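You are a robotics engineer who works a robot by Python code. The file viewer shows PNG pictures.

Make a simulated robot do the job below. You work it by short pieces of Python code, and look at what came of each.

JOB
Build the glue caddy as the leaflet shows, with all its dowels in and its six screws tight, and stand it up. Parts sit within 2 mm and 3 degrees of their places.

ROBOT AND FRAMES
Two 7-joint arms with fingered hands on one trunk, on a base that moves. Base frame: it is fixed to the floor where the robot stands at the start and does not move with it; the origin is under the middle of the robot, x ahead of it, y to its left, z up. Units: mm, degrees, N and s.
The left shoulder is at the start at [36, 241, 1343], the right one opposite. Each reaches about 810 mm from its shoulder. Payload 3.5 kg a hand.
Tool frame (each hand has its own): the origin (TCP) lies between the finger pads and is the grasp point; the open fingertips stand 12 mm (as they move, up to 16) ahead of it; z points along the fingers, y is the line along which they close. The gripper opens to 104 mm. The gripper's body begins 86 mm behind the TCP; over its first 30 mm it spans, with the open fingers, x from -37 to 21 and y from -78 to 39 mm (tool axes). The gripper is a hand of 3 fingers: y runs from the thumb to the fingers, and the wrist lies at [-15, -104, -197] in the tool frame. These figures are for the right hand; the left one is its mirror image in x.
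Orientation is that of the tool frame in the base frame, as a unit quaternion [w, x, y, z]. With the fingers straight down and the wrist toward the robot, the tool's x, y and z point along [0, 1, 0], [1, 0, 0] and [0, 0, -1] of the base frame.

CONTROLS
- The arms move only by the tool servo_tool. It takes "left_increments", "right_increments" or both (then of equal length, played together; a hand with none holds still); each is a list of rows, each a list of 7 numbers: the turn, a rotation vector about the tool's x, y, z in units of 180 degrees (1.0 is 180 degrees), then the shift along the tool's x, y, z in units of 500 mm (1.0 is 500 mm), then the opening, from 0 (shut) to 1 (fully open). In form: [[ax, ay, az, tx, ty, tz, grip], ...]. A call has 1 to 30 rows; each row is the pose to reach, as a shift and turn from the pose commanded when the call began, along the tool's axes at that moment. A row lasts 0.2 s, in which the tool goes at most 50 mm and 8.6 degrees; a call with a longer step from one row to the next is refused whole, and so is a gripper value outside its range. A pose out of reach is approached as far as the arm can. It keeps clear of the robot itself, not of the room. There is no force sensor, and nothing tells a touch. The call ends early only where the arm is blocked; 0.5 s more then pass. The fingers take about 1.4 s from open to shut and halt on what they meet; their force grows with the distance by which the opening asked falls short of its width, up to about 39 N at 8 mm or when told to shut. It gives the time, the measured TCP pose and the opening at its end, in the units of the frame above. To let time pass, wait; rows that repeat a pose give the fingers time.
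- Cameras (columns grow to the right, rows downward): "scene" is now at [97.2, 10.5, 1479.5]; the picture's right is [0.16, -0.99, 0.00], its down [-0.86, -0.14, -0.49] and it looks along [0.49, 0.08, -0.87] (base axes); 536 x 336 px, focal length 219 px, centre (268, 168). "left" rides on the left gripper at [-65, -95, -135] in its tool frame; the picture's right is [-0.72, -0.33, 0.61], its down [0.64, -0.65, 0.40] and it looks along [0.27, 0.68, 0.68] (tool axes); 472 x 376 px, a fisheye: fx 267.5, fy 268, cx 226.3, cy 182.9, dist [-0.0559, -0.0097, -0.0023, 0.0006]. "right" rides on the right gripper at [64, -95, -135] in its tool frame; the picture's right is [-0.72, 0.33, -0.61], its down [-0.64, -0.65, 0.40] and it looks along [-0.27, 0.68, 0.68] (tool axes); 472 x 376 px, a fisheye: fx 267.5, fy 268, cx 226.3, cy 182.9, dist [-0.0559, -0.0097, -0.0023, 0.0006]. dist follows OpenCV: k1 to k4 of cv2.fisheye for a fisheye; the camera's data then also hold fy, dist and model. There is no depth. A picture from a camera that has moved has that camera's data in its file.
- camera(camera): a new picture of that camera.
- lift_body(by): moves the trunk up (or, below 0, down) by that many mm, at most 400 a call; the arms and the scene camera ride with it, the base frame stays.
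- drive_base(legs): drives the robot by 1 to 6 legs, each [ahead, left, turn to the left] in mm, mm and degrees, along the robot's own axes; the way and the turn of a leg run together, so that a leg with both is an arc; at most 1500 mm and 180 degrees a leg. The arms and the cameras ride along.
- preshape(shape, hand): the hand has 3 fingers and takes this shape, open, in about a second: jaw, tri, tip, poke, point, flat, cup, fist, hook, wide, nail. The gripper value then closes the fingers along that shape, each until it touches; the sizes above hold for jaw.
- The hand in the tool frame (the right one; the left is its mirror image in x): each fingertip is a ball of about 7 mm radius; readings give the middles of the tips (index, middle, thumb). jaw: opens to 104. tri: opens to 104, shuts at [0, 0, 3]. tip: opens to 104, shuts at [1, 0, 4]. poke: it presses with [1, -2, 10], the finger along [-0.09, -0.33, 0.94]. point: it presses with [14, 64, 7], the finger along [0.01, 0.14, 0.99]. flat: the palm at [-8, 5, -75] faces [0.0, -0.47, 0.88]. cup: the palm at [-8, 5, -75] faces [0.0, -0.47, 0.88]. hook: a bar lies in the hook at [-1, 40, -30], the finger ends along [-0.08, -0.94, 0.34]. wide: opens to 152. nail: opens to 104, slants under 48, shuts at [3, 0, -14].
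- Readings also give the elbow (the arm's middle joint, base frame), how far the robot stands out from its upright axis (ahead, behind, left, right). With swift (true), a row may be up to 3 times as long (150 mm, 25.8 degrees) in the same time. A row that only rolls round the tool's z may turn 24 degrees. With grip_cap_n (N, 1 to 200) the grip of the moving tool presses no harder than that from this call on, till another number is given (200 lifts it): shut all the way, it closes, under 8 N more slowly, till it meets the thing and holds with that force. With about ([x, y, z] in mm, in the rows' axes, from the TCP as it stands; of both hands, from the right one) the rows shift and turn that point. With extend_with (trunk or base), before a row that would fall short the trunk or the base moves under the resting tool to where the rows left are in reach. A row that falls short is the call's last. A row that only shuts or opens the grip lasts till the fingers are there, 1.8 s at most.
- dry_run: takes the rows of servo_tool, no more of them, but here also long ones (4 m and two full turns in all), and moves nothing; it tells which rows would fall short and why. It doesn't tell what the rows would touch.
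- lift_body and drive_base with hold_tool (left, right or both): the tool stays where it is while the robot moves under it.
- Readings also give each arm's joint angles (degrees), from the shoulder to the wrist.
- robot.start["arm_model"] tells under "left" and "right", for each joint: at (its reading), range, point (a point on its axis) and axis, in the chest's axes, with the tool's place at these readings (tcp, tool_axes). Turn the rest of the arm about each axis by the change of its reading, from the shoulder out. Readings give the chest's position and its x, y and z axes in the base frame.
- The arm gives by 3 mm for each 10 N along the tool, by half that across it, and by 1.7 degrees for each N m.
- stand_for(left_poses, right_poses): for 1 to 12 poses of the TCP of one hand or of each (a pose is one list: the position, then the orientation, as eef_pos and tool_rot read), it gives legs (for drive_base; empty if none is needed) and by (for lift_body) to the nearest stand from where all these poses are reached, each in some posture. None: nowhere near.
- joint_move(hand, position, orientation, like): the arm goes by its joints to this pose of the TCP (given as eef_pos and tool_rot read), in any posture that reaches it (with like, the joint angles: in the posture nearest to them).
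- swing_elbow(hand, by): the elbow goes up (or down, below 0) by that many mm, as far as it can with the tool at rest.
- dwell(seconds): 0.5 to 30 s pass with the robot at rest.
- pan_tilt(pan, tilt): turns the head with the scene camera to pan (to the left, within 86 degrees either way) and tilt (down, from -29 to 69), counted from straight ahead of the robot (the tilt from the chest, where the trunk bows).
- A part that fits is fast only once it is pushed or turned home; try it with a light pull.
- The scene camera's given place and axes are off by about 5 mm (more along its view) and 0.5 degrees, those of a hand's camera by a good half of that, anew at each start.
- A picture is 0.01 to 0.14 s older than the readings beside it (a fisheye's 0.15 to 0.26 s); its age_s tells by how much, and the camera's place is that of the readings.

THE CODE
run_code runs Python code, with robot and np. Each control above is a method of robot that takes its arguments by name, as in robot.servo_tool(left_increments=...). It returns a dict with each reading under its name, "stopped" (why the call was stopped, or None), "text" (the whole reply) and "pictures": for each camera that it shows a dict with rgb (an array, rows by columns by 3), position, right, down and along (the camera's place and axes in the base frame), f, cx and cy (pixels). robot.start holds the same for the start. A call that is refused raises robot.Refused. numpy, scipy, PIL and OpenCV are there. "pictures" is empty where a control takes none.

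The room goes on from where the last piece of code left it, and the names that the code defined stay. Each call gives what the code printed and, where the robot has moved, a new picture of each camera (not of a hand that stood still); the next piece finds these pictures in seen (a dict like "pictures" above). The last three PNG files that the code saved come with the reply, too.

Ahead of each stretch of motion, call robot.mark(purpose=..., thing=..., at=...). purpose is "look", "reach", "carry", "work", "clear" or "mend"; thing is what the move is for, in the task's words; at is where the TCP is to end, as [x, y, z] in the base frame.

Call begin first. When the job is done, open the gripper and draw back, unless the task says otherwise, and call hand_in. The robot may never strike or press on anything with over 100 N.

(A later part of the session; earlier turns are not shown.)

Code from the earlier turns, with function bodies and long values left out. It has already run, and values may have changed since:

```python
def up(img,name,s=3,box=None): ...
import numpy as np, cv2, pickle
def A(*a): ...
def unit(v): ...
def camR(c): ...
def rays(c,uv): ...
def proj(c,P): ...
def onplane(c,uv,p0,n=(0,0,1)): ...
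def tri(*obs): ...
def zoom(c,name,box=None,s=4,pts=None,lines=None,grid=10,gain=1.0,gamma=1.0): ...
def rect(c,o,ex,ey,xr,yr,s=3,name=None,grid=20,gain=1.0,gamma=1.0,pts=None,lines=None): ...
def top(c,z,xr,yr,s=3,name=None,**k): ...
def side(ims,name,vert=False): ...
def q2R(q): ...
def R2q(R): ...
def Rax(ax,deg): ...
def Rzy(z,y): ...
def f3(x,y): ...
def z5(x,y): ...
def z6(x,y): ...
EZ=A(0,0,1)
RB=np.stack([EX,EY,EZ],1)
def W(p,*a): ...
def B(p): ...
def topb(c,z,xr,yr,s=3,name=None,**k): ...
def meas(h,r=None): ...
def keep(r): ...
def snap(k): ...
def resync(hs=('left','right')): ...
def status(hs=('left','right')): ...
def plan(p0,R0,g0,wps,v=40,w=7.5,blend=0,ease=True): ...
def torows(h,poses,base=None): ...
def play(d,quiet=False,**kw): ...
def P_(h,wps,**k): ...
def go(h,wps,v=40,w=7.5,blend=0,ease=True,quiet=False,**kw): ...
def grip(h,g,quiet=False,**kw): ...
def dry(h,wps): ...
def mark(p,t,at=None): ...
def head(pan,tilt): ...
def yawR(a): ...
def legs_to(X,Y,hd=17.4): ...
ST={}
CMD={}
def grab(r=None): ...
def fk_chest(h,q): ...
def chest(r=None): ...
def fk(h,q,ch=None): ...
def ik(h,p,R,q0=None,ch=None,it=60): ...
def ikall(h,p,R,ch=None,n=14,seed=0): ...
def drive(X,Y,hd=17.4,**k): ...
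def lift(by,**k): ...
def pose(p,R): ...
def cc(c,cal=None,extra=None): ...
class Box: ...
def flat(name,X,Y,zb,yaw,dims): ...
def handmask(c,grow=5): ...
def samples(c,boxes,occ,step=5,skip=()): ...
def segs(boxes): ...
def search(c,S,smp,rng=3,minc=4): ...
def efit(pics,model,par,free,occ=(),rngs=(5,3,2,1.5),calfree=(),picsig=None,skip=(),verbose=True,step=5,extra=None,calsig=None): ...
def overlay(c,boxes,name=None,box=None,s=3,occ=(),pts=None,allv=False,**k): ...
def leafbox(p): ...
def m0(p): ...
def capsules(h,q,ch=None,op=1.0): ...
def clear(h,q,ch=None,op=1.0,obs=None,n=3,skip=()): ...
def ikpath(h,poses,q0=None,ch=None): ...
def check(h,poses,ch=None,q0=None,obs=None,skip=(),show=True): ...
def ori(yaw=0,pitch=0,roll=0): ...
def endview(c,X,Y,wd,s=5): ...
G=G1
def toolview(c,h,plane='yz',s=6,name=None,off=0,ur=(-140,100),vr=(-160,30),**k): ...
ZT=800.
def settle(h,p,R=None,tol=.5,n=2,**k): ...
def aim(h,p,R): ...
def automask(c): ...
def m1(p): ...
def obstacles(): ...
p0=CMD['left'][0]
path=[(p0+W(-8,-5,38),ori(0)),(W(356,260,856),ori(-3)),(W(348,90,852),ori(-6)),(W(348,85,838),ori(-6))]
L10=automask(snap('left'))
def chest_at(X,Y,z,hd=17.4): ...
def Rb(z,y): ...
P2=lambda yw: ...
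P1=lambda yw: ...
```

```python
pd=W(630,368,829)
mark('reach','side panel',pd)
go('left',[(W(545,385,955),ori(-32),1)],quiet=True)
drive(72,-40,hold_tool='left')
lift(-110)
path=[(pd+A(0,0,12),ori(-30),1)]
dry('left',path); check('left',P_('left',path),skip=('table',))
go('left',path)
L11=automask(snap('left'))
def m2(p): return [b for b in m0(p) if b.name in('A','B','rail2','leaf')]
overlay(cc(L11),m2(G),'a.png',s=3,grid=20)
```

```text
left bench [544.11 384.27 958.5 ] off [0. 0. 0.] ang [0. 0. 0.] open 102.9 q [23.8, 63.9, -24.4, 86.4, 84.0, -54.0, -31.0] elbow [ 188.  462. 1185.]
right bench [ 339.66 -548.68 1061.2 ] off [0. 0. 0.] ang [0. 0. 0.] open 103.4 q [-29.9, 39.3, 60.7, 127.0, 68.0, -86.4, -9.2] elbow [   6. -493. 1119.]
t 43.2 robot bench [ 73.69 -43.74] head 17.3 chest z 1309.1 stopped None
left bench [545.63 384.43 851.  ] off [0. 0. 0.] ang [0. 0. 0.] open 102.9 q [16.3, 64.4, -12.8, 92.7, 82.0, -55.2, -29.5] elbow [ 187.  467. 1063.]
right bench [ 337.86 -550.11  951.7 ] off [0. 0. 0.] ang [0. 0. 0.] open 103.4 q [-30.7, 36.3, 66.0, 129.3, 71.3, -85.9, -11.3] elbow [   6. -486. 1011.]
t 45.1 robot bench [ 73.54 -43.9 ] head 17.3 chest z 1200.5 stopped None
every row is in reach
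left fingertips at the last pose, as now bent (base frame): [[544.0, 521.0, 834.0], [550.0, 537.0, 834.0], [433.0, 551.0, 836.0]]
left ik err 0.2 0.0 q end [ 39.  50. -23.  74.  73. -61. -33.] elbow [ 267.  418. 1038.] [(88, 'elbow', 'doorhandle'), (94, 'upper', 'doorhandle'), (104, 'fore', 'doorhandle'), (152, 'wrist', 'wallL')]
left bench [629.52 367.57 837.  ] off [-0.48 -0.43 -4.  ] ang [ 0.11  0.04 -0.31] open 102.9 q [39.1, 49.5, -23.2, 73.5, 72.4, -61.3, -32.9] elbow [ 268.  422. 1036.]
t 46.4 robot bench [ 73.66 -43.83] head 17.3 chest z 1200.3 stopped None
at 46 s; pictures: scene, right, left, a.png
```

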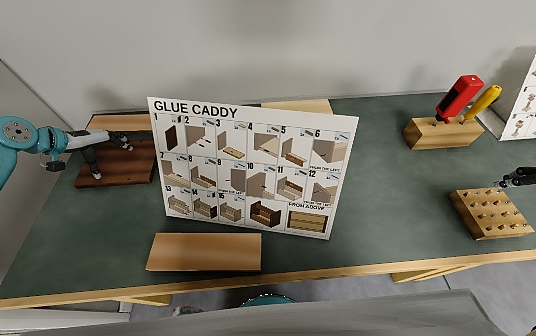

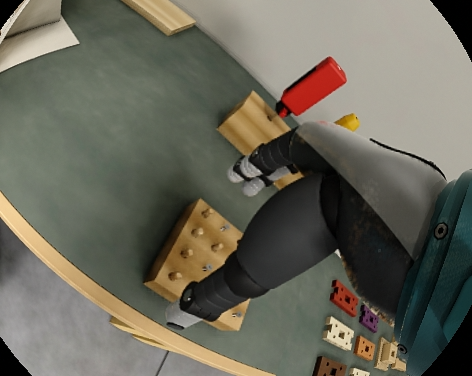

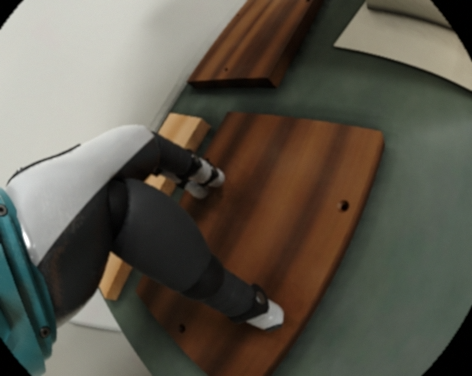

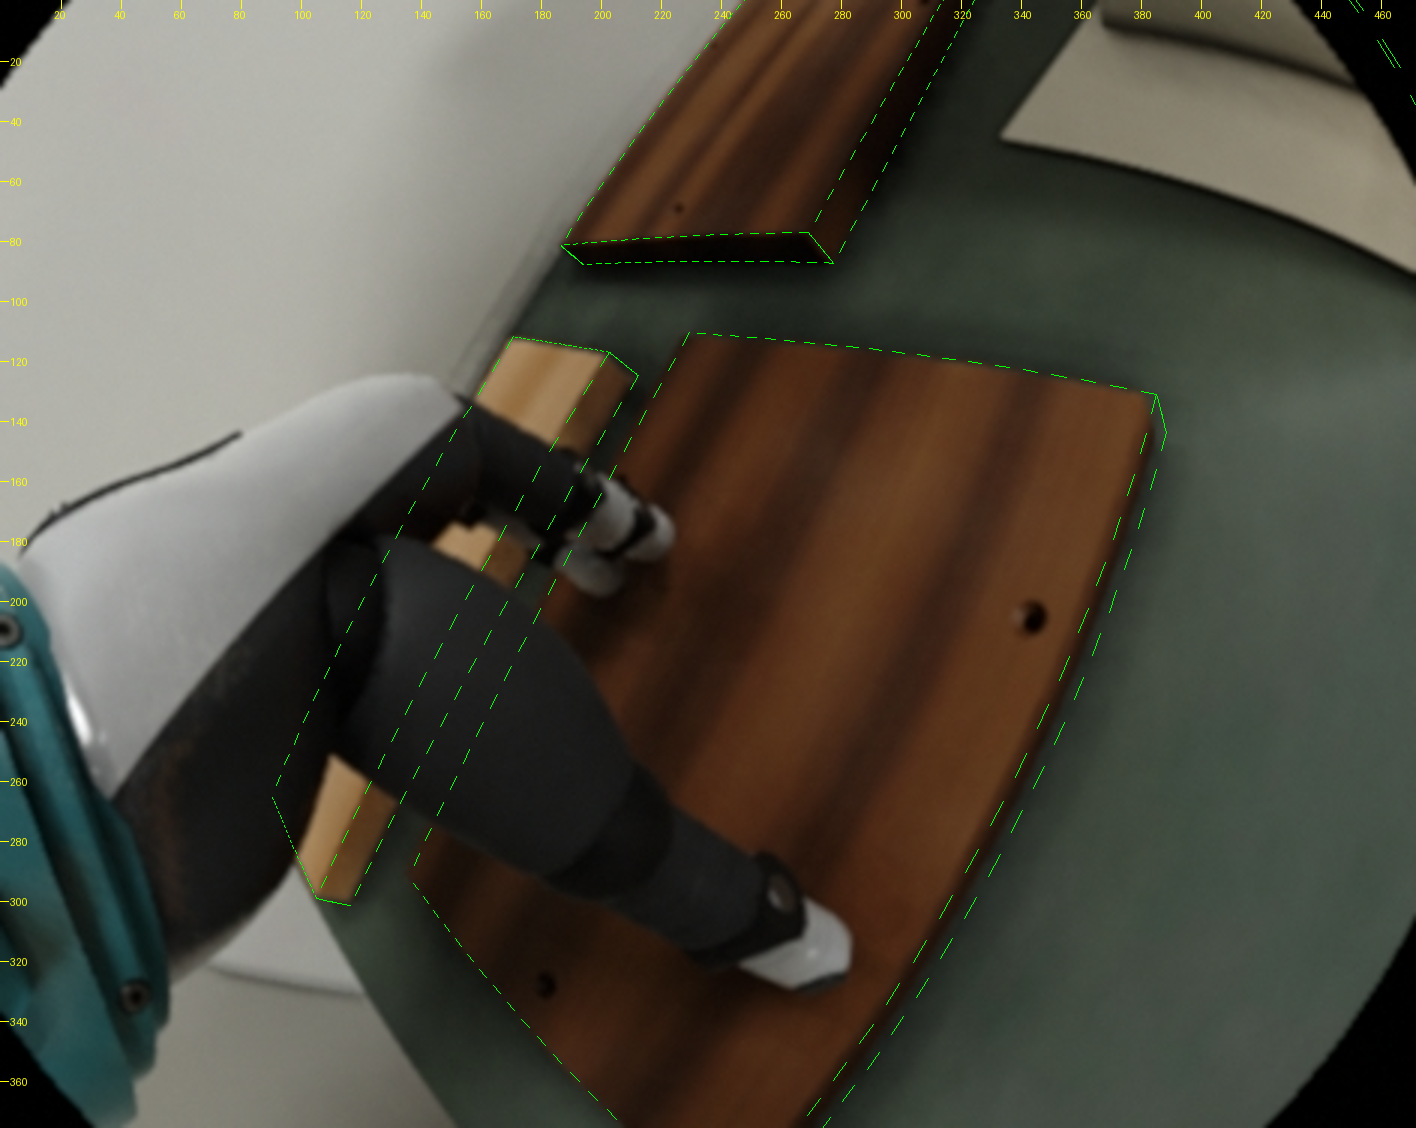

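```python
p0=CMD['left'][0]
mark('carry','side panel',W(560,355,828))
go('left',[(p0+A(0,0,-14),None,1)],v=6); print(ST['r']['left_fingertips'])
p0=CMD['left'][0]
go('left',[(p0+W(-70,-10,0),ori(-12),1)],v=18,w=4.5); print(ST['r']['left_fingertips'])
L12=automask(snap('left')); S7=snap('scene')
topb(cc(S7),818,(300,900),(150,560),1.6,'a.png',grid=50,gamma=.8)
```

```text
left bench [630.6  367.33 828.7 ] off [ 0.6  -0.67  1.7 ] ang [-0.07 -0.77 -0.15] open 102.3 q [38.2, 48.7, -22.9, 72.3, 72.6, -59.3, -34.4] elbow [ 265.  418. 1032.]
t 47.7 robot bench [ 73.66 -43.83] head 17.3 chest z 1200.5 stopped None
[[-5.5, 56.0, 4.8], [10.9, 57.5, 4.6], [-1.1, -58.1, 2.2]]
left bench [561.58 357.42 827.6 ] off [ 1.58 -0.58  0.6 ] ang [-0.25 -0.94 -0.29] open 103.0 q [14.8, 59.1, -15.1, 100.4, 55.1, -51.8, 5.8] elbow [ 186.  451. 1042.]
t 49.2 robot bench [ 73.66 -43.83] head 17.3 chest z 1200.4 stopped None
[[-5.5, 56.0, 4.8], [11.5, 59.6, 4.0], [0.1, -59.1, 1.2]]
at 49 s; pictures: scene, left, a.png
```

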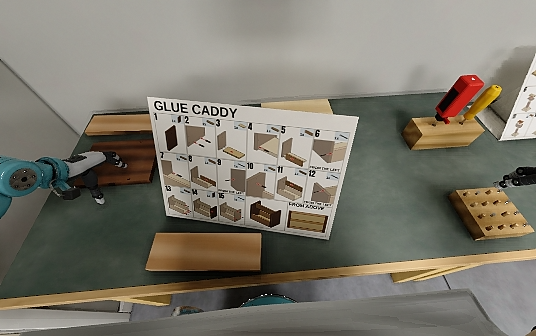

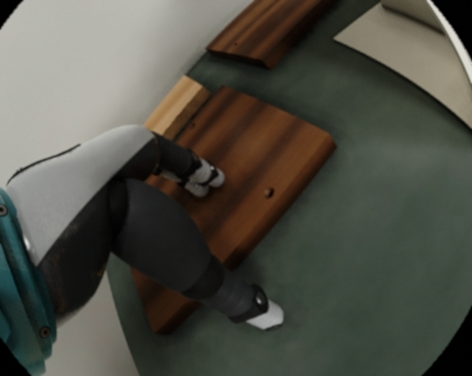

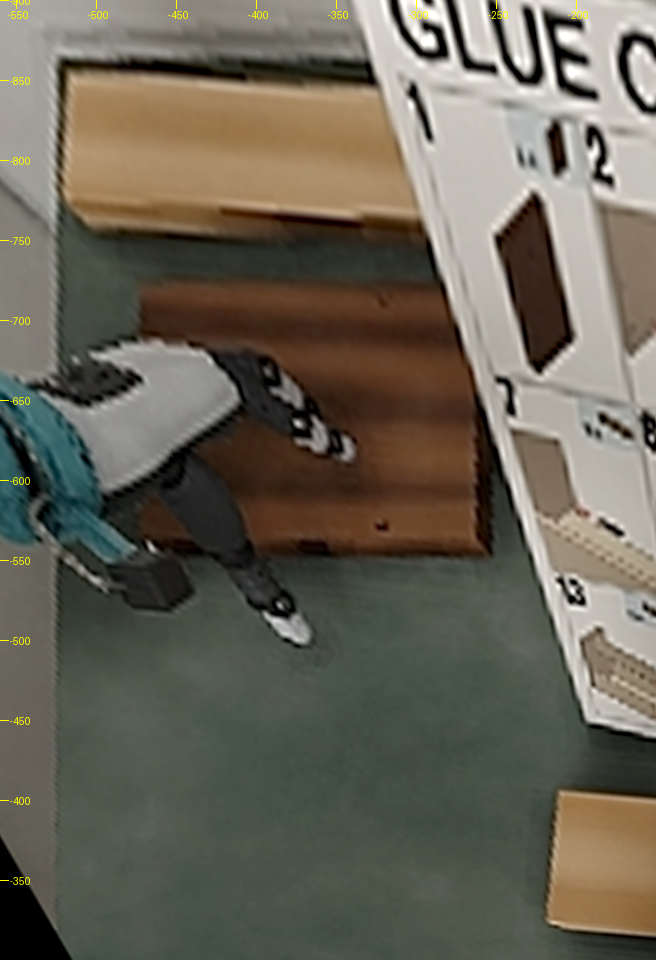

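```python
FT={'left':A(2.7,58.7,3.8),'right':A(-2.4,58.3,3.3)}   # middle of the two open fingertips
def hookpose(X,Y,yaw,z=810.5,pitch=-11,h='left'):
    R=ori(yaw,pitch); return W(X,Y,z)-R@FT[h],R
p1,R1_=hookpose(741,452,25,845); p2,R2_=hookpose(740,452,25)
dry('left',[(CMD['left'][0]+A(0,0,15),None),(p1,R1_),(p2,R2_)])
check('left',P_('left',[(CMD['left'][0]+A(0,0,15),None),(p1,R1_),(p2,R2_)]),skip=('table',))
print('thumb z',(p2+R2_@A(0,-59,2.4))[2])
```

```text
every row is in reach
left fingertips at the last pose, as now bent (base frame): [[574.0, 644.0, 808.0], [565.0, 659.0, 807.0], [487.0, 573.0, 832.0]]
left ik err 0.1 0.0 q end [ 58.  35. -27.  47.  34. -66.  20.] elbow [ 350.  358. 1055.] [(93, 'elbow', 'doorhandle'), (99, 'upper', 'doorhandle'), (109, 'fore', 'doorhandle'), (120, 'cam', 'leaf')]
thumb z 834.3324968126461
at 49 s; pictures: scene
```

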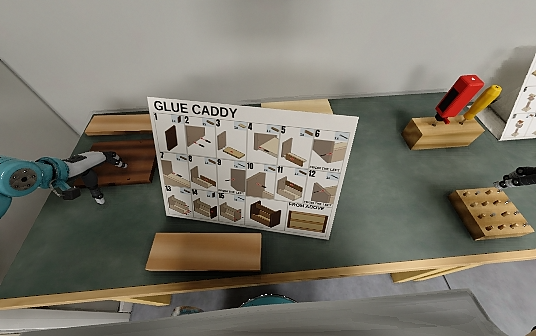

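```python
mark('reach','side panel',p2)
go('left',[(CMD['left'][0]+A(0,0,18),None),(p1,R1_),(p2+A(0,0,14),R2_)],blend=12)
p,R=aim('left',p2,R2_); off=p-p2
mark('carry','side panel',W(600,440,820))
def arc(X,Y,d0,Rr,ang,n=6):
    a=np.radians(d0+np.linspace(0,ang,n+1)); a0=a[0]
    return np.stack([X+Rr*(np.sin(a)-np.sin(a0)),Y-Rr*(np.cos(a)-np.cos(a0))],1)[1:]
pts=arc(735,452,150,230,26)
wps=[(p,R),(hookpose(735,452,25)[0]+off,R)]+[(hookpose(x,y,25+3*(i+1))[0]+off,hookpose(x,y,25+3*(i+1))[1]) for i,(x,y) in enumerate(pts)]
go('left',wps,v=14); print(pts[-1],ST['r']['left_fingertips'])
L13=automask(snap('left')); S8=snap('scene')
topb(cc(S8),818,(300,900),(150,560),1.6,'a.png',grid=50,gamma=.8)
```

```text
left bench [688.86 427.15 838.6 ] off [-0.72  1.64 -0.83] ang [-0.02  0.04 -0.28] open 103.1 q [58.2, 35.8, -26.5, 48.7, 34.3, -68.6, 19.7] elbow [ 349.  363. 1058.]
t 51.4 robot bench [ 73.66 -43.83] head 17.3 chest z 1200.3 stopped None
left bench [596.   439.17 823.1 ] off [-0.99 -0.67 -3.16] ang [ 0.2   0.19 -0.23] open 102.7 q [35.1, 48.0, -19.9, 80.9, 31.6, -79.6, 49.7] elbow [ 263.  412. 1024.]
t 53.7 robot bench [ 73.66 -43.83] head 17.3 chest z 1199.9 stopped None
[636.04 482.25] [[-6.2, 57.6, 2.9], [12.0, 58.0, 3.9], [0.1, -59.1, 1.2]]
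at 54 s; pictures: scene, left, a.png
```

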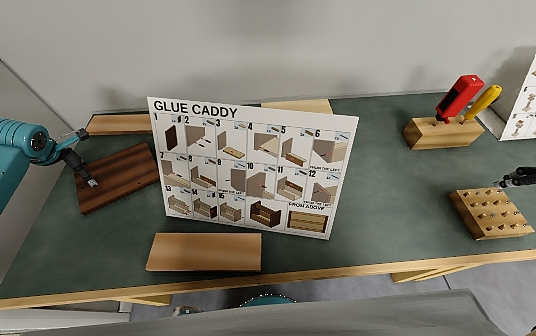

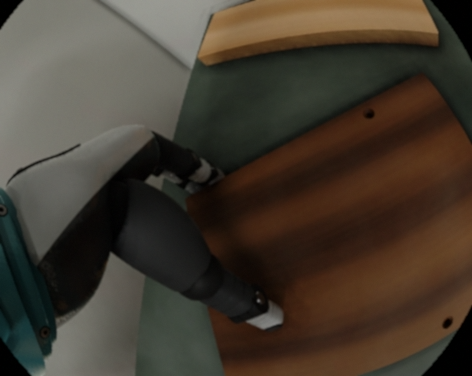

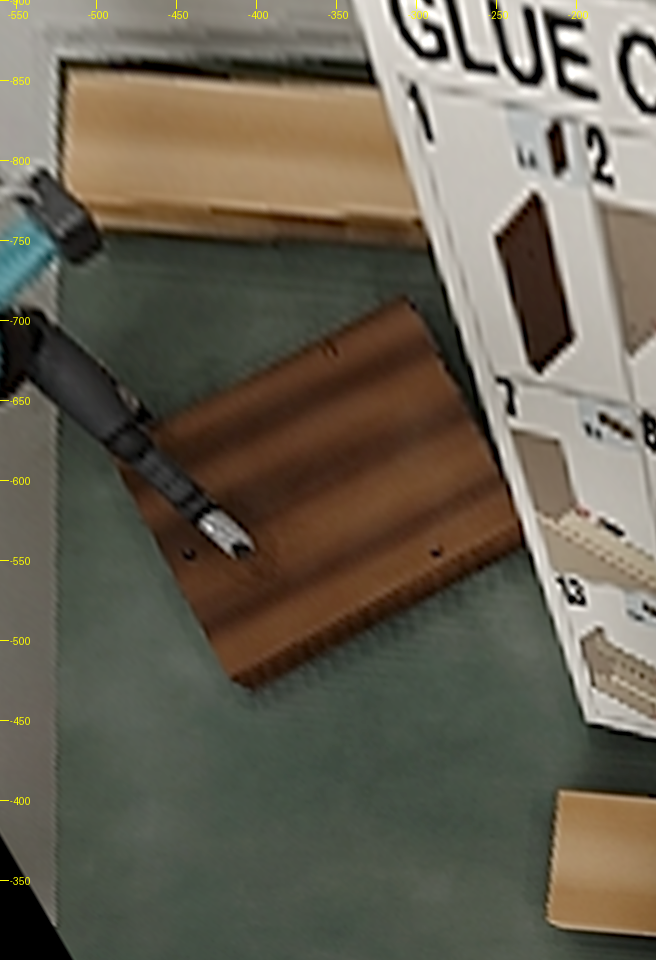

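```python
def mA(p): return [flat('A',p['AX'],p['AY'],ZT,p['Aa'],(160,210,18))]
def fitA(pics,X,Y,a,rngs=(8,4,2),occ=None):
    pp,_,cams=efit(pics,mA,dict(AX=X,AY=Y,Aa=a),dict(AX=20,AY=20,Aa=10),occ=occ or [leafbox(G)],rngs=rngs,picsig=(1,.1)); return pp,cams
def tips(h,r=None):
    r=r or ST['r']; p,R=meas(h,r); return p+A(r[h+'_fingertips'])@R.T
PA,cams=fitA([L13,S8],595,360,28)
b=mA(PA)[0]; print((tips('left')-b.c)@b.R)
side([overlay(cams[0],[b],s=2),overlay(cams[1],[b],box=(40,100,240,260),s=4.5)],'a.png')
```

```text
AX=596.37(0.92) AY=363.51(0.95) Aa=27.40(0.16)
resid [(26, 63, 0.11), (27, 64, 0.19)]
[[ 90.1   76.27   0.23]
 [ 85.47  93.88  -0.74]
 [-21.68  51.96  24.2 ]]
at 54 s; pictures: a.png
```

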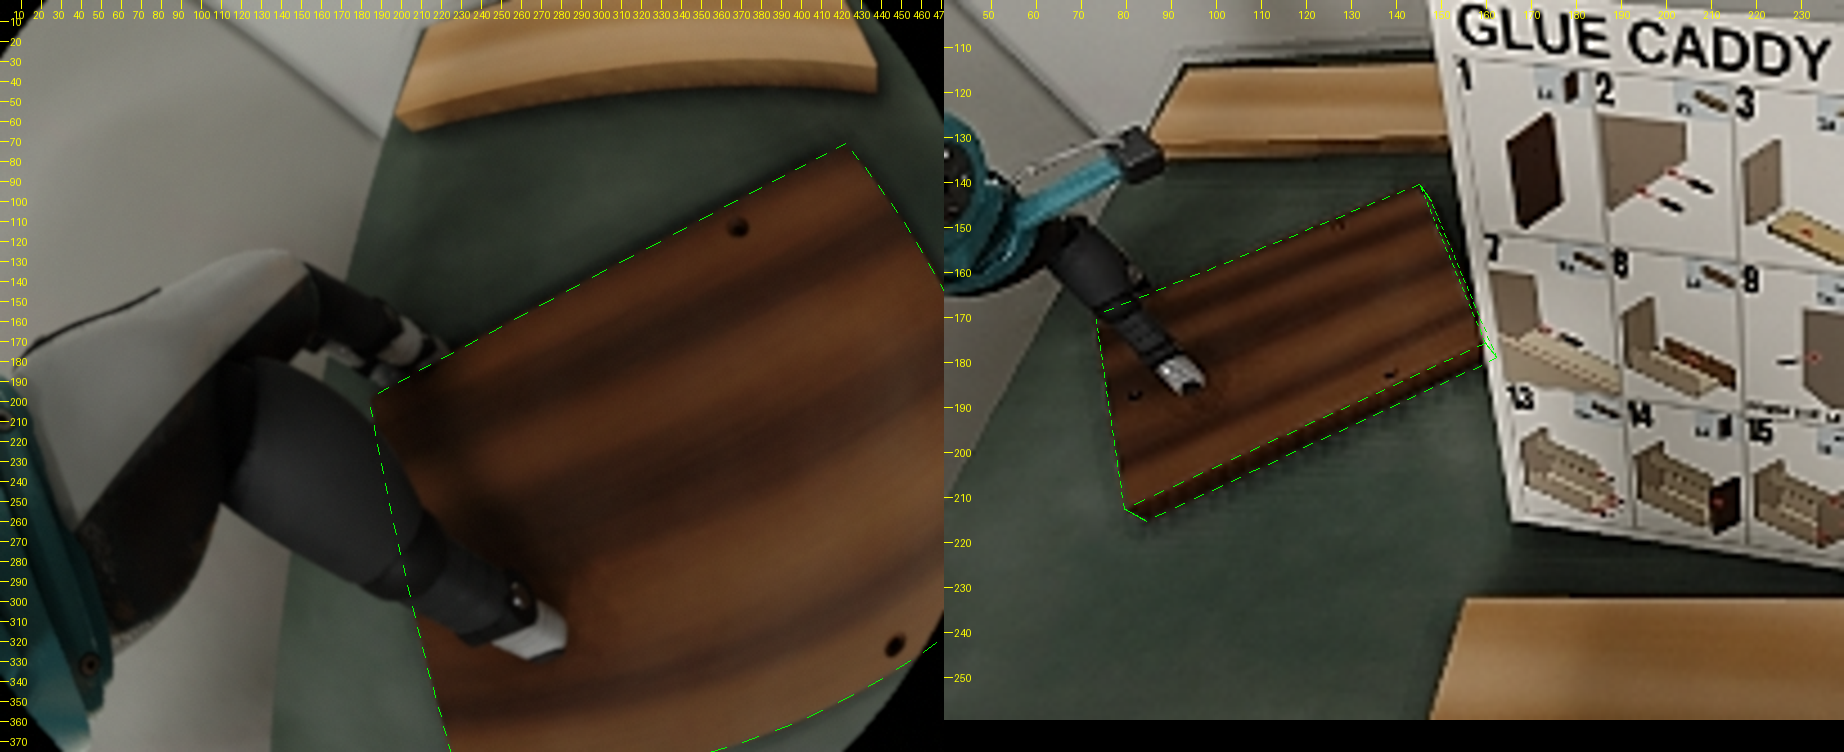

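```python
cur=B(CMD['left'][0]+CMD['left'][1]@FT['left']); dz=cur[2]-810.5
pts=arc(cur[0],cur[1],173.5,210,62,n=10); print(cur,pts[-1])
wps=[hookpose(x,y,43+3.6*(i+1),cur[2]+1.5) for i,(x,y) in enumerate(pts)]
dry('left',wps[1::2]); check('left',P_('left',wps),skip=('table',))
mark('carry','side panel',wps[-1][0])
go('left',wps,v=18)
L14=automask(snap('left')); S9=snap('scene')
topb(cc(S9),818,(280,900),(150,560),1.6,'a.png',grid=50,gamma=.8)
```

```text
[636.76 480.61 811.33] [439.92 390.91]
every row is in reach
left fingertips at the last pose, as now bent (base frame): [[311.0, 504.0, 811.0], [294.0, 503.0, 810.0], [318.0, 390.0, 834.0]]
left ik err 0.1 0.0 q end [   8.   47.  -13.  125.   22. -114.  105.] elbow [167. 412. 987.] [(74, 'cam', 'leaf'), (90, 'thumb', 'leaf'), (108, 'elbow', 'doorhandle'), (116, 'upper', 'doorhandle')]
left bench [430.81 334.06 825.6 ] off [-0.91 -0.48 -2.16] ang [ 0.17 -0.12  0.06] open 102.6 q [7.3, 45.1, -12.0, 125.4, 19.5, -114.6, 103.2] elbow [165. 405. 978.]
t 56.9 robot bench [ 73.66 -43.83] head 17.3 chest z 1199.9 stopped None
at 57 s; pictures: scene, left, a.png
```

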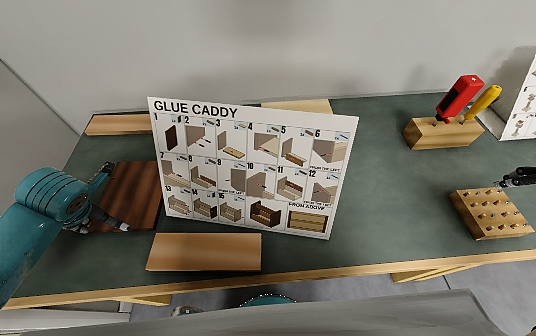

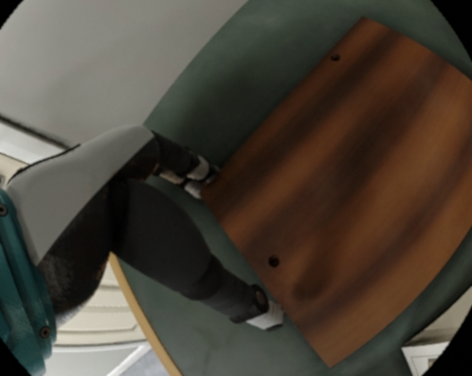

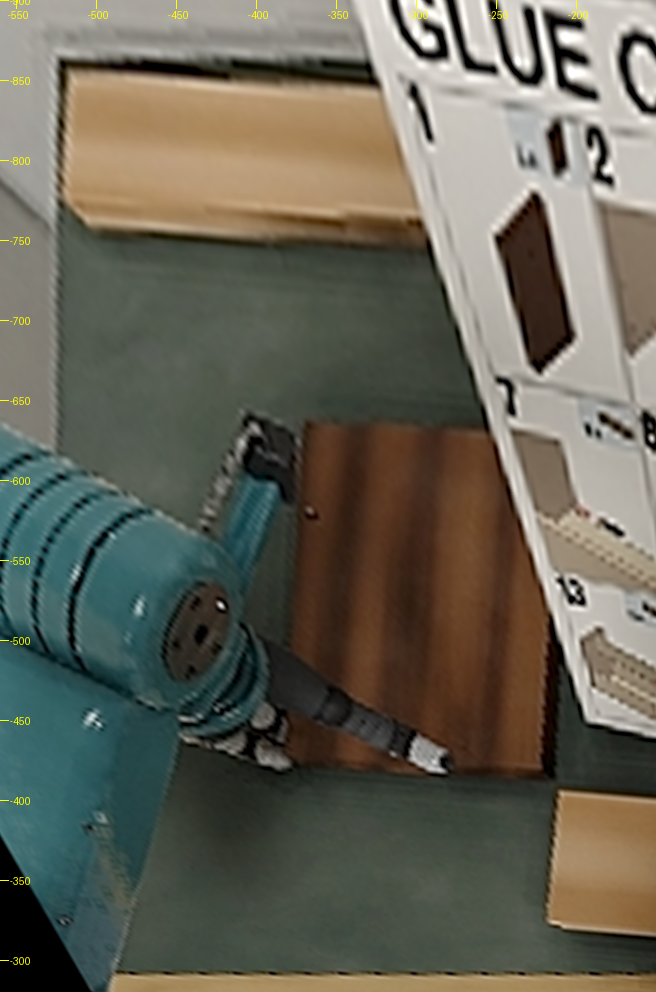

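```python
PA,cams=fitA([L14,S9],527,298,87)
b=mA(PA)[0]; ps=PA['Aa']-90
far=B(b.c+b.R@A(-16,-105,0)); print('far contact',far,ps)
p1,Rh=hookpose(far[0]+22,far[1],ps,850); p2,_=hookpose(far[0]+18,far[1],ps,811)
cur=CMD['left']
path=[(cur[0]+W(0,10,30),None),(p1,Rh),(p2+A(0,0,12),Rh)]
dry('left',path); check('left',P_('left',path,blend=12),skip=('table',))
mark('reach','side panel',p2)
go('left',path,blend=12)
p,R=aim('left',p2,Rh); off=p-p2
mark('carry','side panel',W(450,300,820))
go('left',[(p,R),(hookpose(far[0]+7,far[1],ps,811)[0]+off,R),(hookpose(far[0]+7-110,far[1]+17,ps,812)[0]+off,R)],v=20)
L15=automask(snap('left')); S10=snap('scene')
PA,cams=fitA([L15,S10],PA['AX']-110,PA['AY']+17,PA['Aa'])
side([overlay(cams[0],mA(PA),s=2),overlay(cams[1],mA(PA),box=(20,140,220,320),s=4)],'a.png')
```

```text
AX=529.78(0.91) AY=297.31(0.91) Aa=86.04(0.13)
resid [(28, 102, 0.09), (29, 49, 0.3)]
far contact [633.42 274.1  809.  ] -3.9603398638132177
every row is in reach
left fingertips at the last pose, as now bent (base frame): [[538.0, 448.0, 820.0], [537.0, 464.0, 820.0], [428.0, 427.0, 844.0]]
left ik err 0.1 0.0 q end [ 40.  47. -35.  96.  45. -75.  25.] elbow [ 275.  406. 1027.] [(26, 'cam', 'leaf'), (67, 'palm', 'leaf'), (74, 'thumb', 'leaf'), (74, 'wrist', 'leaf')]
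left bench [593.88 276.25 836.  ] off [-0.59  0.91 -1.93] ang [ 0.1   0.18 -0.07] open 101.3 q [40.7, 47.9, -36.5, 96.3, 45.2, -74.0, 25.8] elbow [ 276.  408. 1027.]
t 60.4 robot bench [ 73.66 -43.83] head 17.3 chest z 1197.6 stopped None
left bench [473.61 291.4  824.7 ] off [-0.45 -0.02 -4.16] ang [ 0.07  0.13 -0.12] open 101.1 q [16.2, 67.8, -29.6, 121.5, 44.1, -64.8, 40.6] elbow [ 179.  472. 1072.]
t 62.7 robot bench [ 73.66 -43.83] head 17.3 chest z 1197.6 stopped None
AX=417.50(0.91) AY=319.03(0.86) Aa=83.04(0.12)
resid [(30, 99, 0.24), (31, 91, 0.12)]
at 63 s; pictures: scene, left, a.png
```

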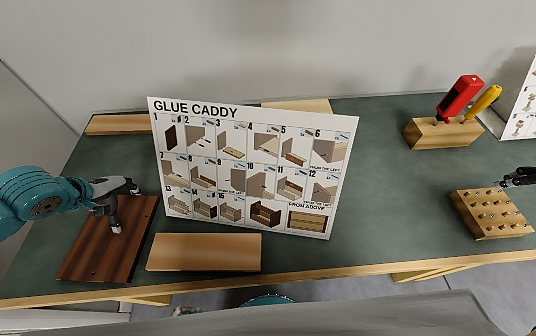

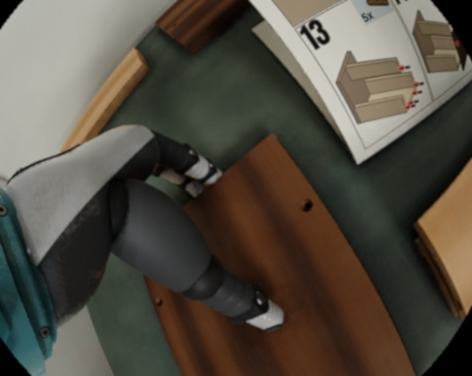

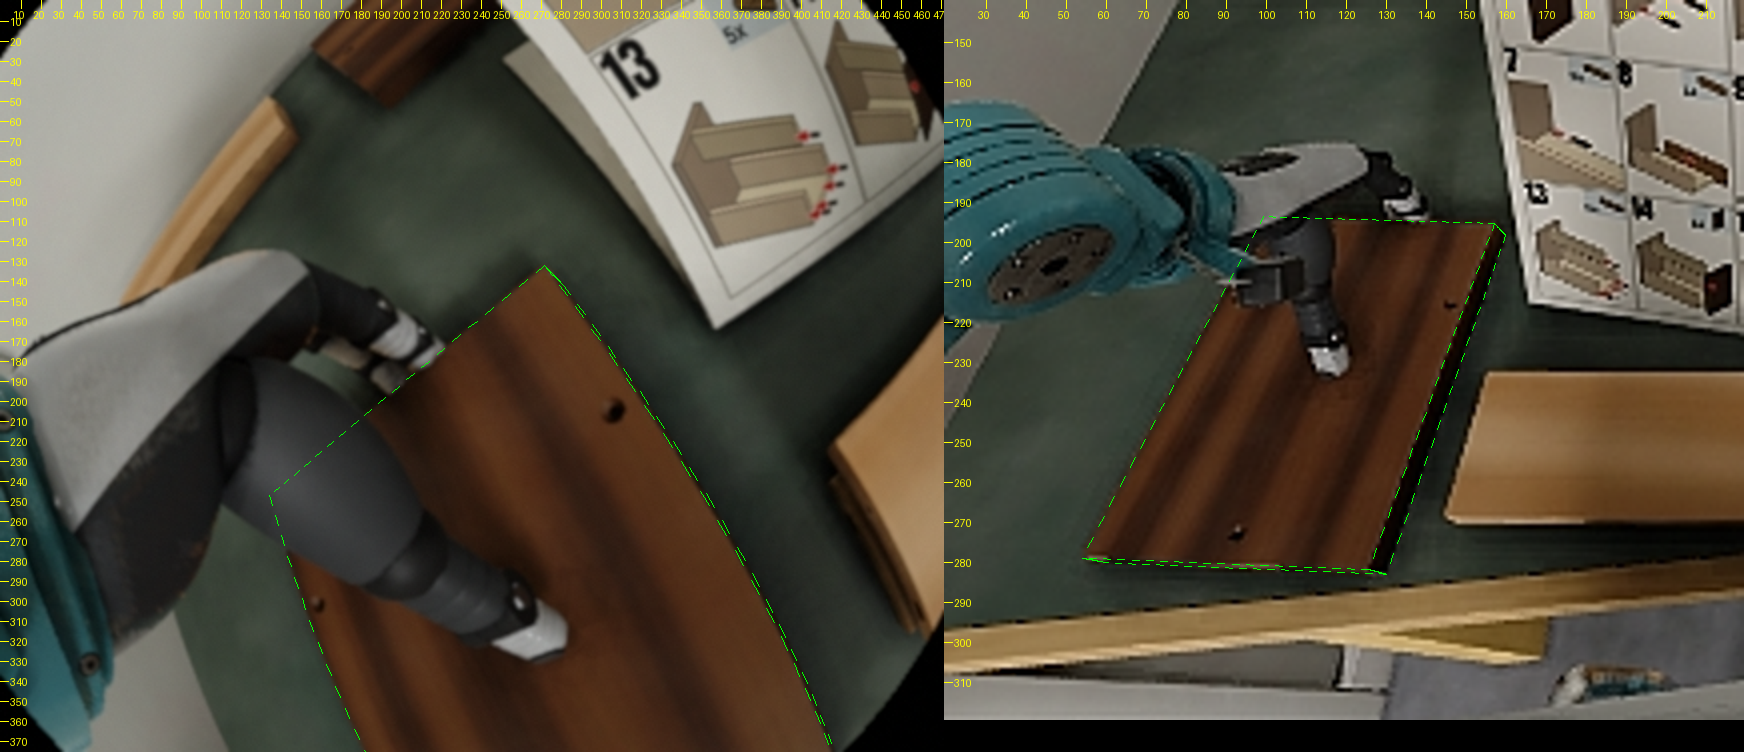

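```python
def tablebox(p): return Box('table',W((p['tX']+887)/2,-135,ZT-p['tT']/2),RB,(887-p['tX'],1352,p['tT']))
side([topb(cc(S10),800,(250,340),(100,560),3,grid=10),topb(cc(L10),800,(250,340),(-100,200),3,grid=10)],'a.png',vert=True)
mark('carry','side panel',W(385,295,825))
drive(-180,-40,hold_tool='left')
L16=automask(snap('left')); S11=snap('scene')
PA,cams=fitA([L16,S11],PA['AX'],PA['AY'],PA['Aa'])
b=mA(PA)[0]; print((tips('left')-b.c)@b.R)
```

```text
left bench [480.19 291.33 825.4 ] off [0. 0. 0.] ang [0. 0. 0.] open 103.8 q [64.7, 25.5, -39.3, 43.3, 45.1, -63.3, 0.8] elbow [ 136.  317. 1062.]
right bench [  91.1  -546.66  950.8 ] off [0. 0. 0.] ang [0. 0. 0.] open 103.4 q [-30.6, 36.4, 66.0, 129.3, 71.3, -86.0, -11.3] elbow [-242. -478. 1012.]
t 68.3 robot bench [-177.97  -40.54] head 17.4 chest z 1199.6 stopped None
AX=413.67(0.95) AY=320.35(0.90) Aa=82.52(0.13)
resid [(32, 100, 0.22), (33, 62, 0.08)]
[[ -23.33 -126.11    2.  ]
 [  -5.7  -126.11    1.16]
 [ -25.15  -11.15   25.84]]
at 68 s; pictures: scene, right, left, a.png
```

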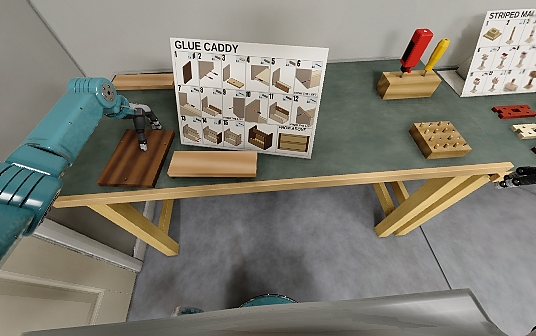

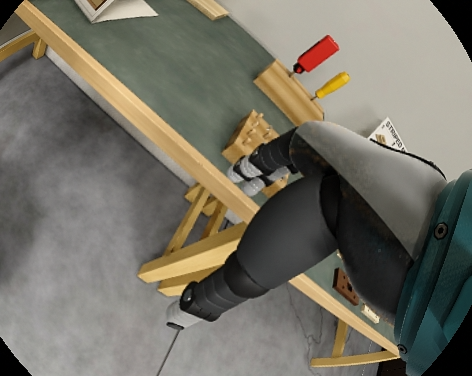

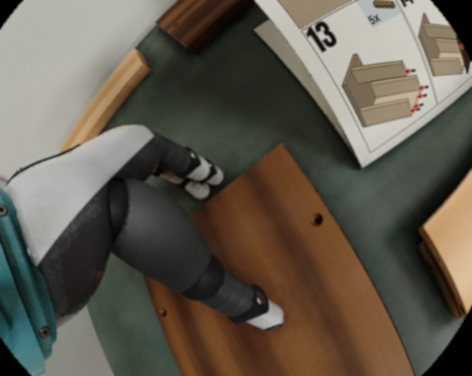

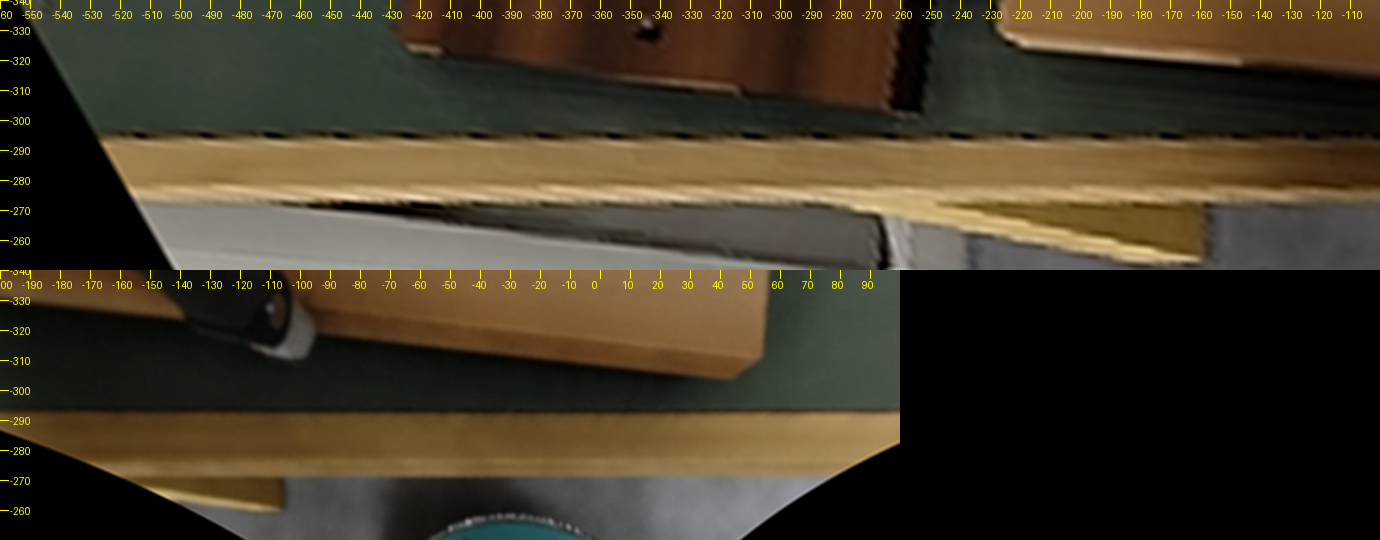

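```python
XE=277.
ps=PA['Aa']-90; ax=b.R@A(0,1,0)
Rh=ori(ps,-11); f0=b.c+b.R@A(0,-116,1.5); f1=b.c+b.R@A(0,-112+102,1.5)
path=[(f0-Rh@FT['left'],Rh),(f1-Rh@FT['left'],Rh)]
mark('carry','side panel',path[-1][0])
go('left',path,v=16)
L17=automask(snap('left')); S12=snap('scene')
PA,cams=fitA([L17,S12],PA['AX']-101,PA['AY']+13,PA['Aa'])
b=mA(PA)[0]; ps=PA['Aa']-90
side([overlay(cams[0],mA(PA),s=2),overlay(cams[1],mA(PA),box=(40,100,240,260),s=4)],'a.png')
DEL=12
Rg=P2(ps+DEL); pg=b.c+b.R@A(0,105-50,0); print(B(pg))
cur=CMD['left']
path=[(cur[0]+W(4,0,30),None,1),(W(260,330,875),ori(ps+4,20),.8),(pg-Rg[:,2]*95+A(0,0,30),ori(ps+DEL,70),.6),(pg-Rg[:,2]*78,Rg,.55)]
dry('left',path+[(pg,Rg,.55)]); check('left',P_('left',path+[(pg,Rg,.55)],blend=15))
```

```text
left bench [366.64 323.57 825.1 ] off [-0.18 -0.21 -0.33] ang [-0.02 -0.08  0.19] open 101.4 q [41.6, 46.9, -32.8, 84.9, 49.6, -69.6, 11.2] elbow [  31.  414. 1031.]
t 70.7 robot bench [-178.09  -40.6 ] head 17.4 chest z 1199.6 stopped None
AX=312.76(0.94) AY=336.60(0.90) Aa=81.47(0.12)
resid [(34, 58, 0.06), (35, 72, 0.13)]
[258.37 344.76 809.  ]
every row is in reach
left fingertips at the last pose, as now bent (base frame): [[147.0, 402.0, 867.0], [142.0, 418.0, 868.0], [145.0, 406.0, 750.0]]
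left ik err 0.2 0.0 q end [  3.   5.  27.  55. -14.  79.  22.] elbow [-112.  239.  896.] [(42, 'thumb', 'table'), (44, 'fing', 'table'), (87, 'palm', 'table'), (108, 'fing', 'leaf')]
at 71 s; pictures: scene, left, a.png
```

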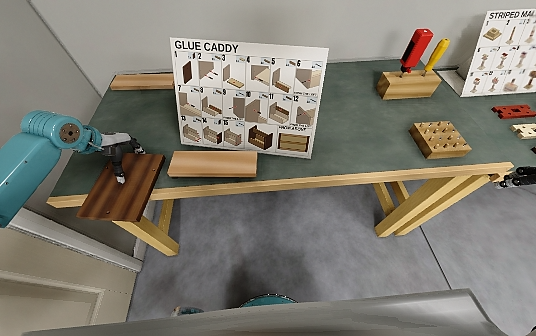

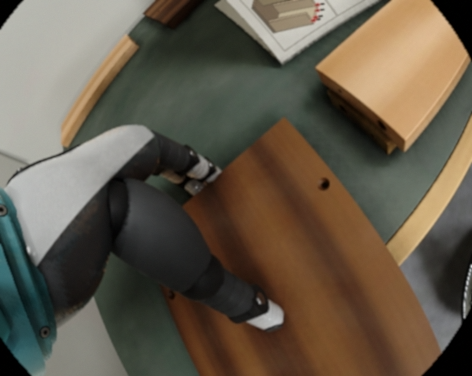

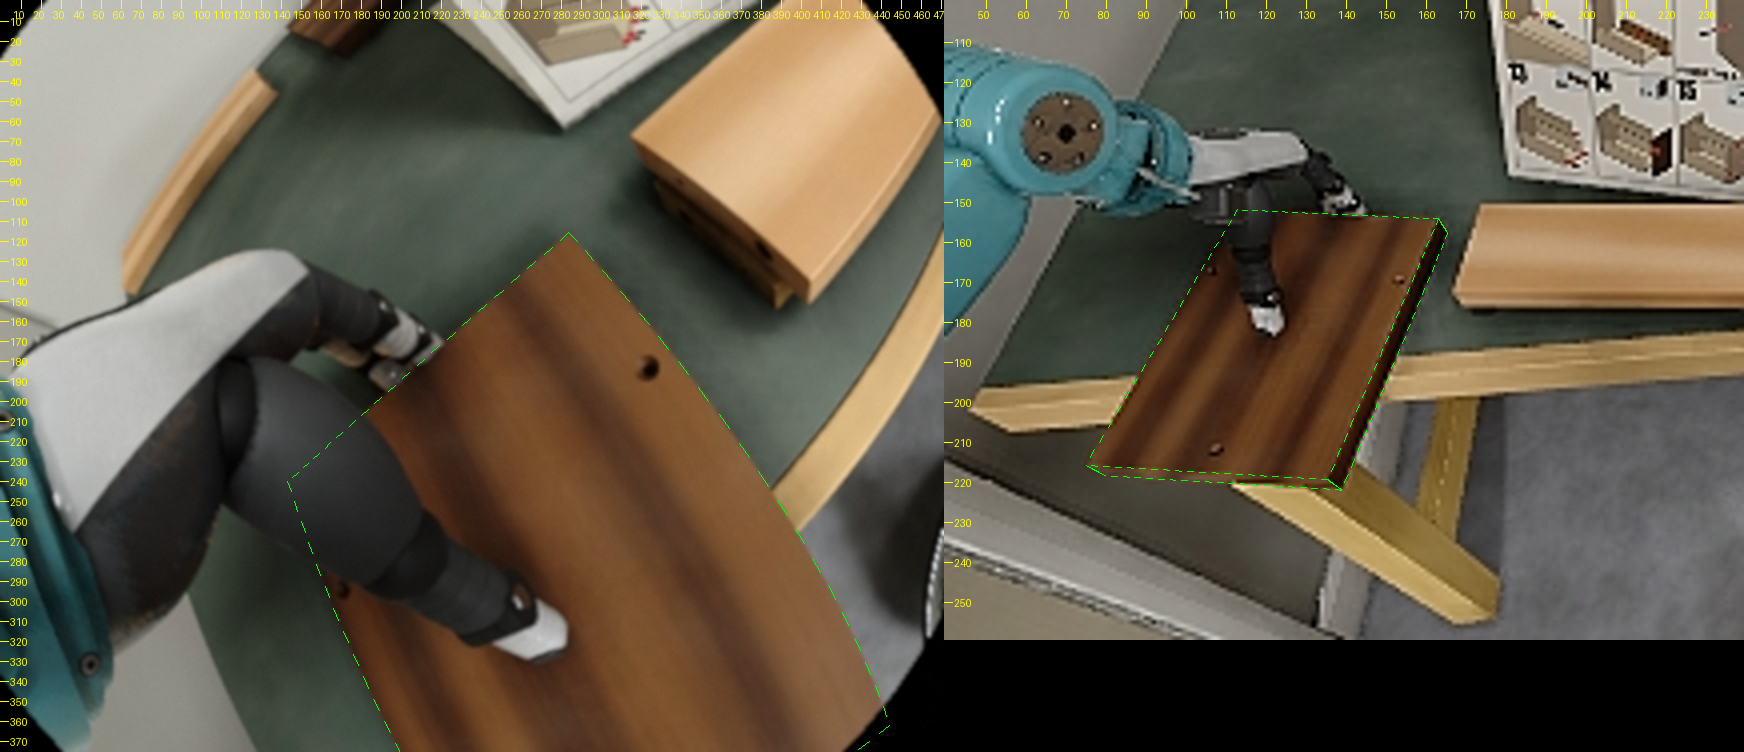

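```python
mark('reach','side panel',pg)
go('left',path,blend=15)
L18=automask(snap('left')); S13=snap('scene'); print(ST['r']['left_fingertips'])
side([overlay(cc(L18),mA(PA),s=2),overlay(cc(S13),mA(PA),box=(20,130,220,300),s=4)],'a.png')
```

```text
left bench [176.85 340.29 809.9 ] off [-3.66  0.25  0.9 ] ang [-0.09 -0.28  0.15] open 57.9 q [-11.6, 5.3, 22.0, 64.8, -4.9, 81.2, 19.8] elbow [-182.  243.  906.]
t 74.5 robot bench [-178.09  -40.6 ] head 17.4 chest z 1199.4 stopped None
[[-5.9, 36.4, 4.4], [10.8, 35.6, 3.8], [0.1, -37.5, 2.9]]
at 74 s; pictures: scene, left, a.png
```

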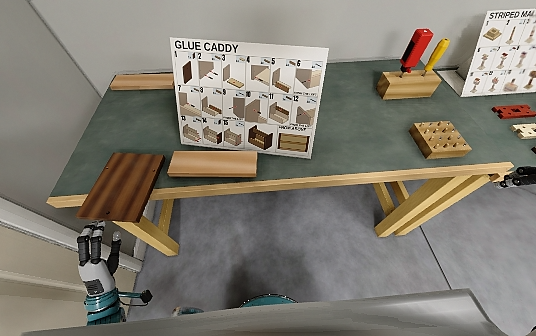

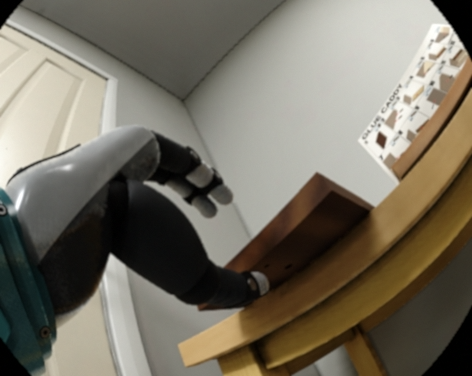

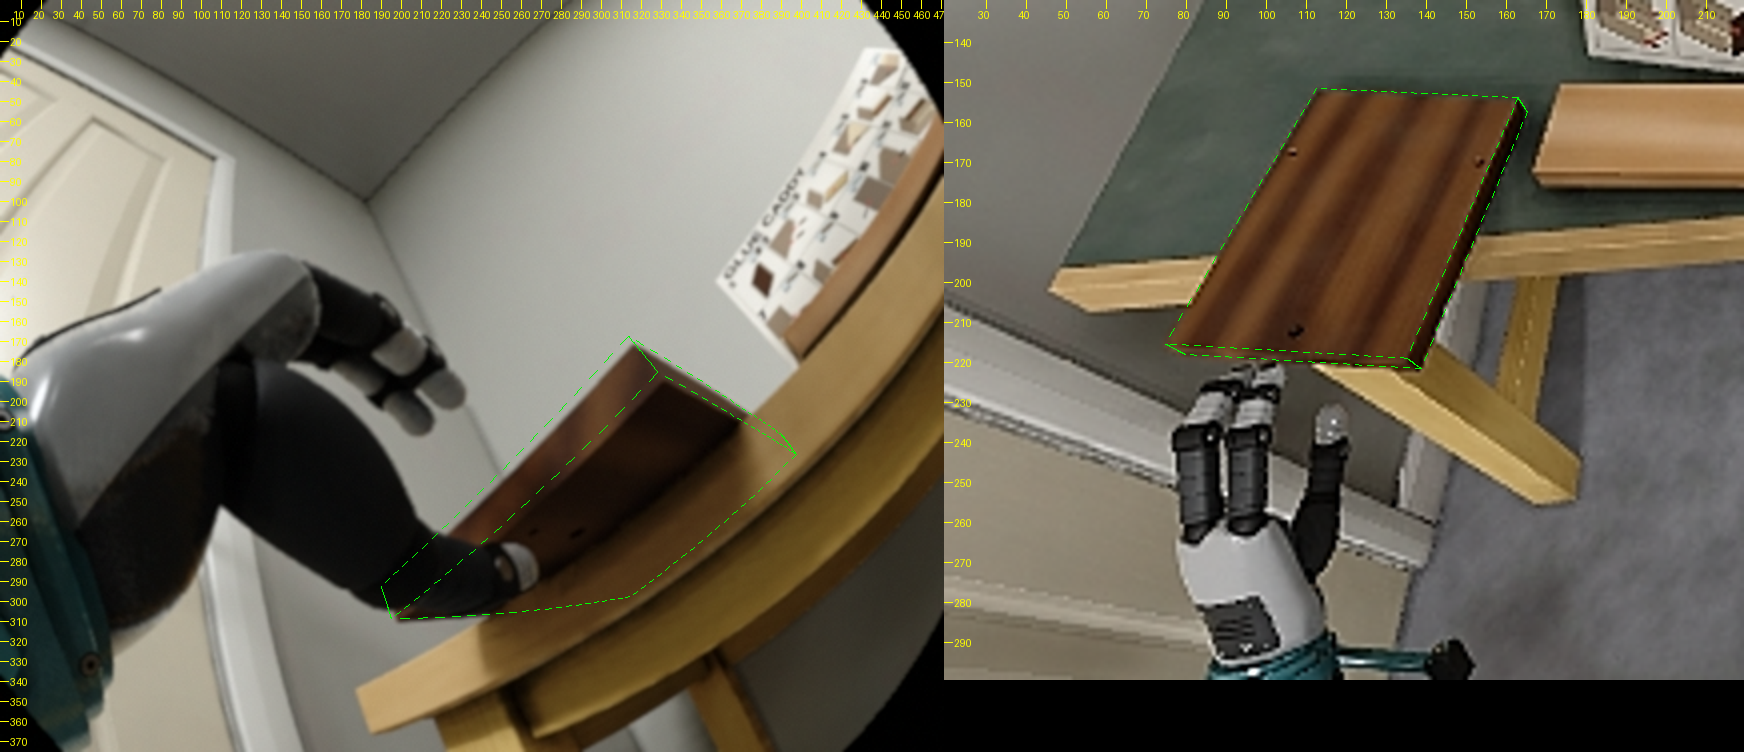

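```python
p,R=aim('left',pg+W(-1,0,-1),Rg)
go('left',[(p,R,.5)],v=20)
L19=automask(snap('left'))
grip('left',0,grip_cap_n=200); print(ST['r']['left_fingertips'])
L20=automask(snap('left')); S14=snap('scene')
side([overlay(cc(L19),mA(PA),s=2,gamma=.7),overlay(cc(L20),mA(PA),s=2,gamma=.7)],'a.png')
```

```text
left bench [259.28 345.16 806.8 ] off [-1.74  0.64 -0.3 ] ang [-0.13 -0.1   0.31] open 52.4 q [1.3, 7.9, 19.6, 54.6, -6.3, 77.9, 18.3] elbow [-116.  251.  898.]
t 76.2 robot bench [-178.09  -40.6 ] head 17.4 chest z 1199.4 stopped None
left bench [259.6  344.85 806.7 ] off [-1.42  0.33 -0.4 ] ang [-0.08 -0.16  0.26] open 10.6 q [1.4, 7.9, 19.6, 54.4, -6.3, 78.1, 18.2] elbow [-116.  253.  898.]
t 78.7 robot bench [-178.09  -40.6 ] head 17.4 chest z 1199.4 stopped None
[[-5.1, 14.6, 4.3], [11.5, 15.3, 4.3], [-0.4, -11.1, 1.6]]
at 79 s; pictures: scene, left, a.png
```

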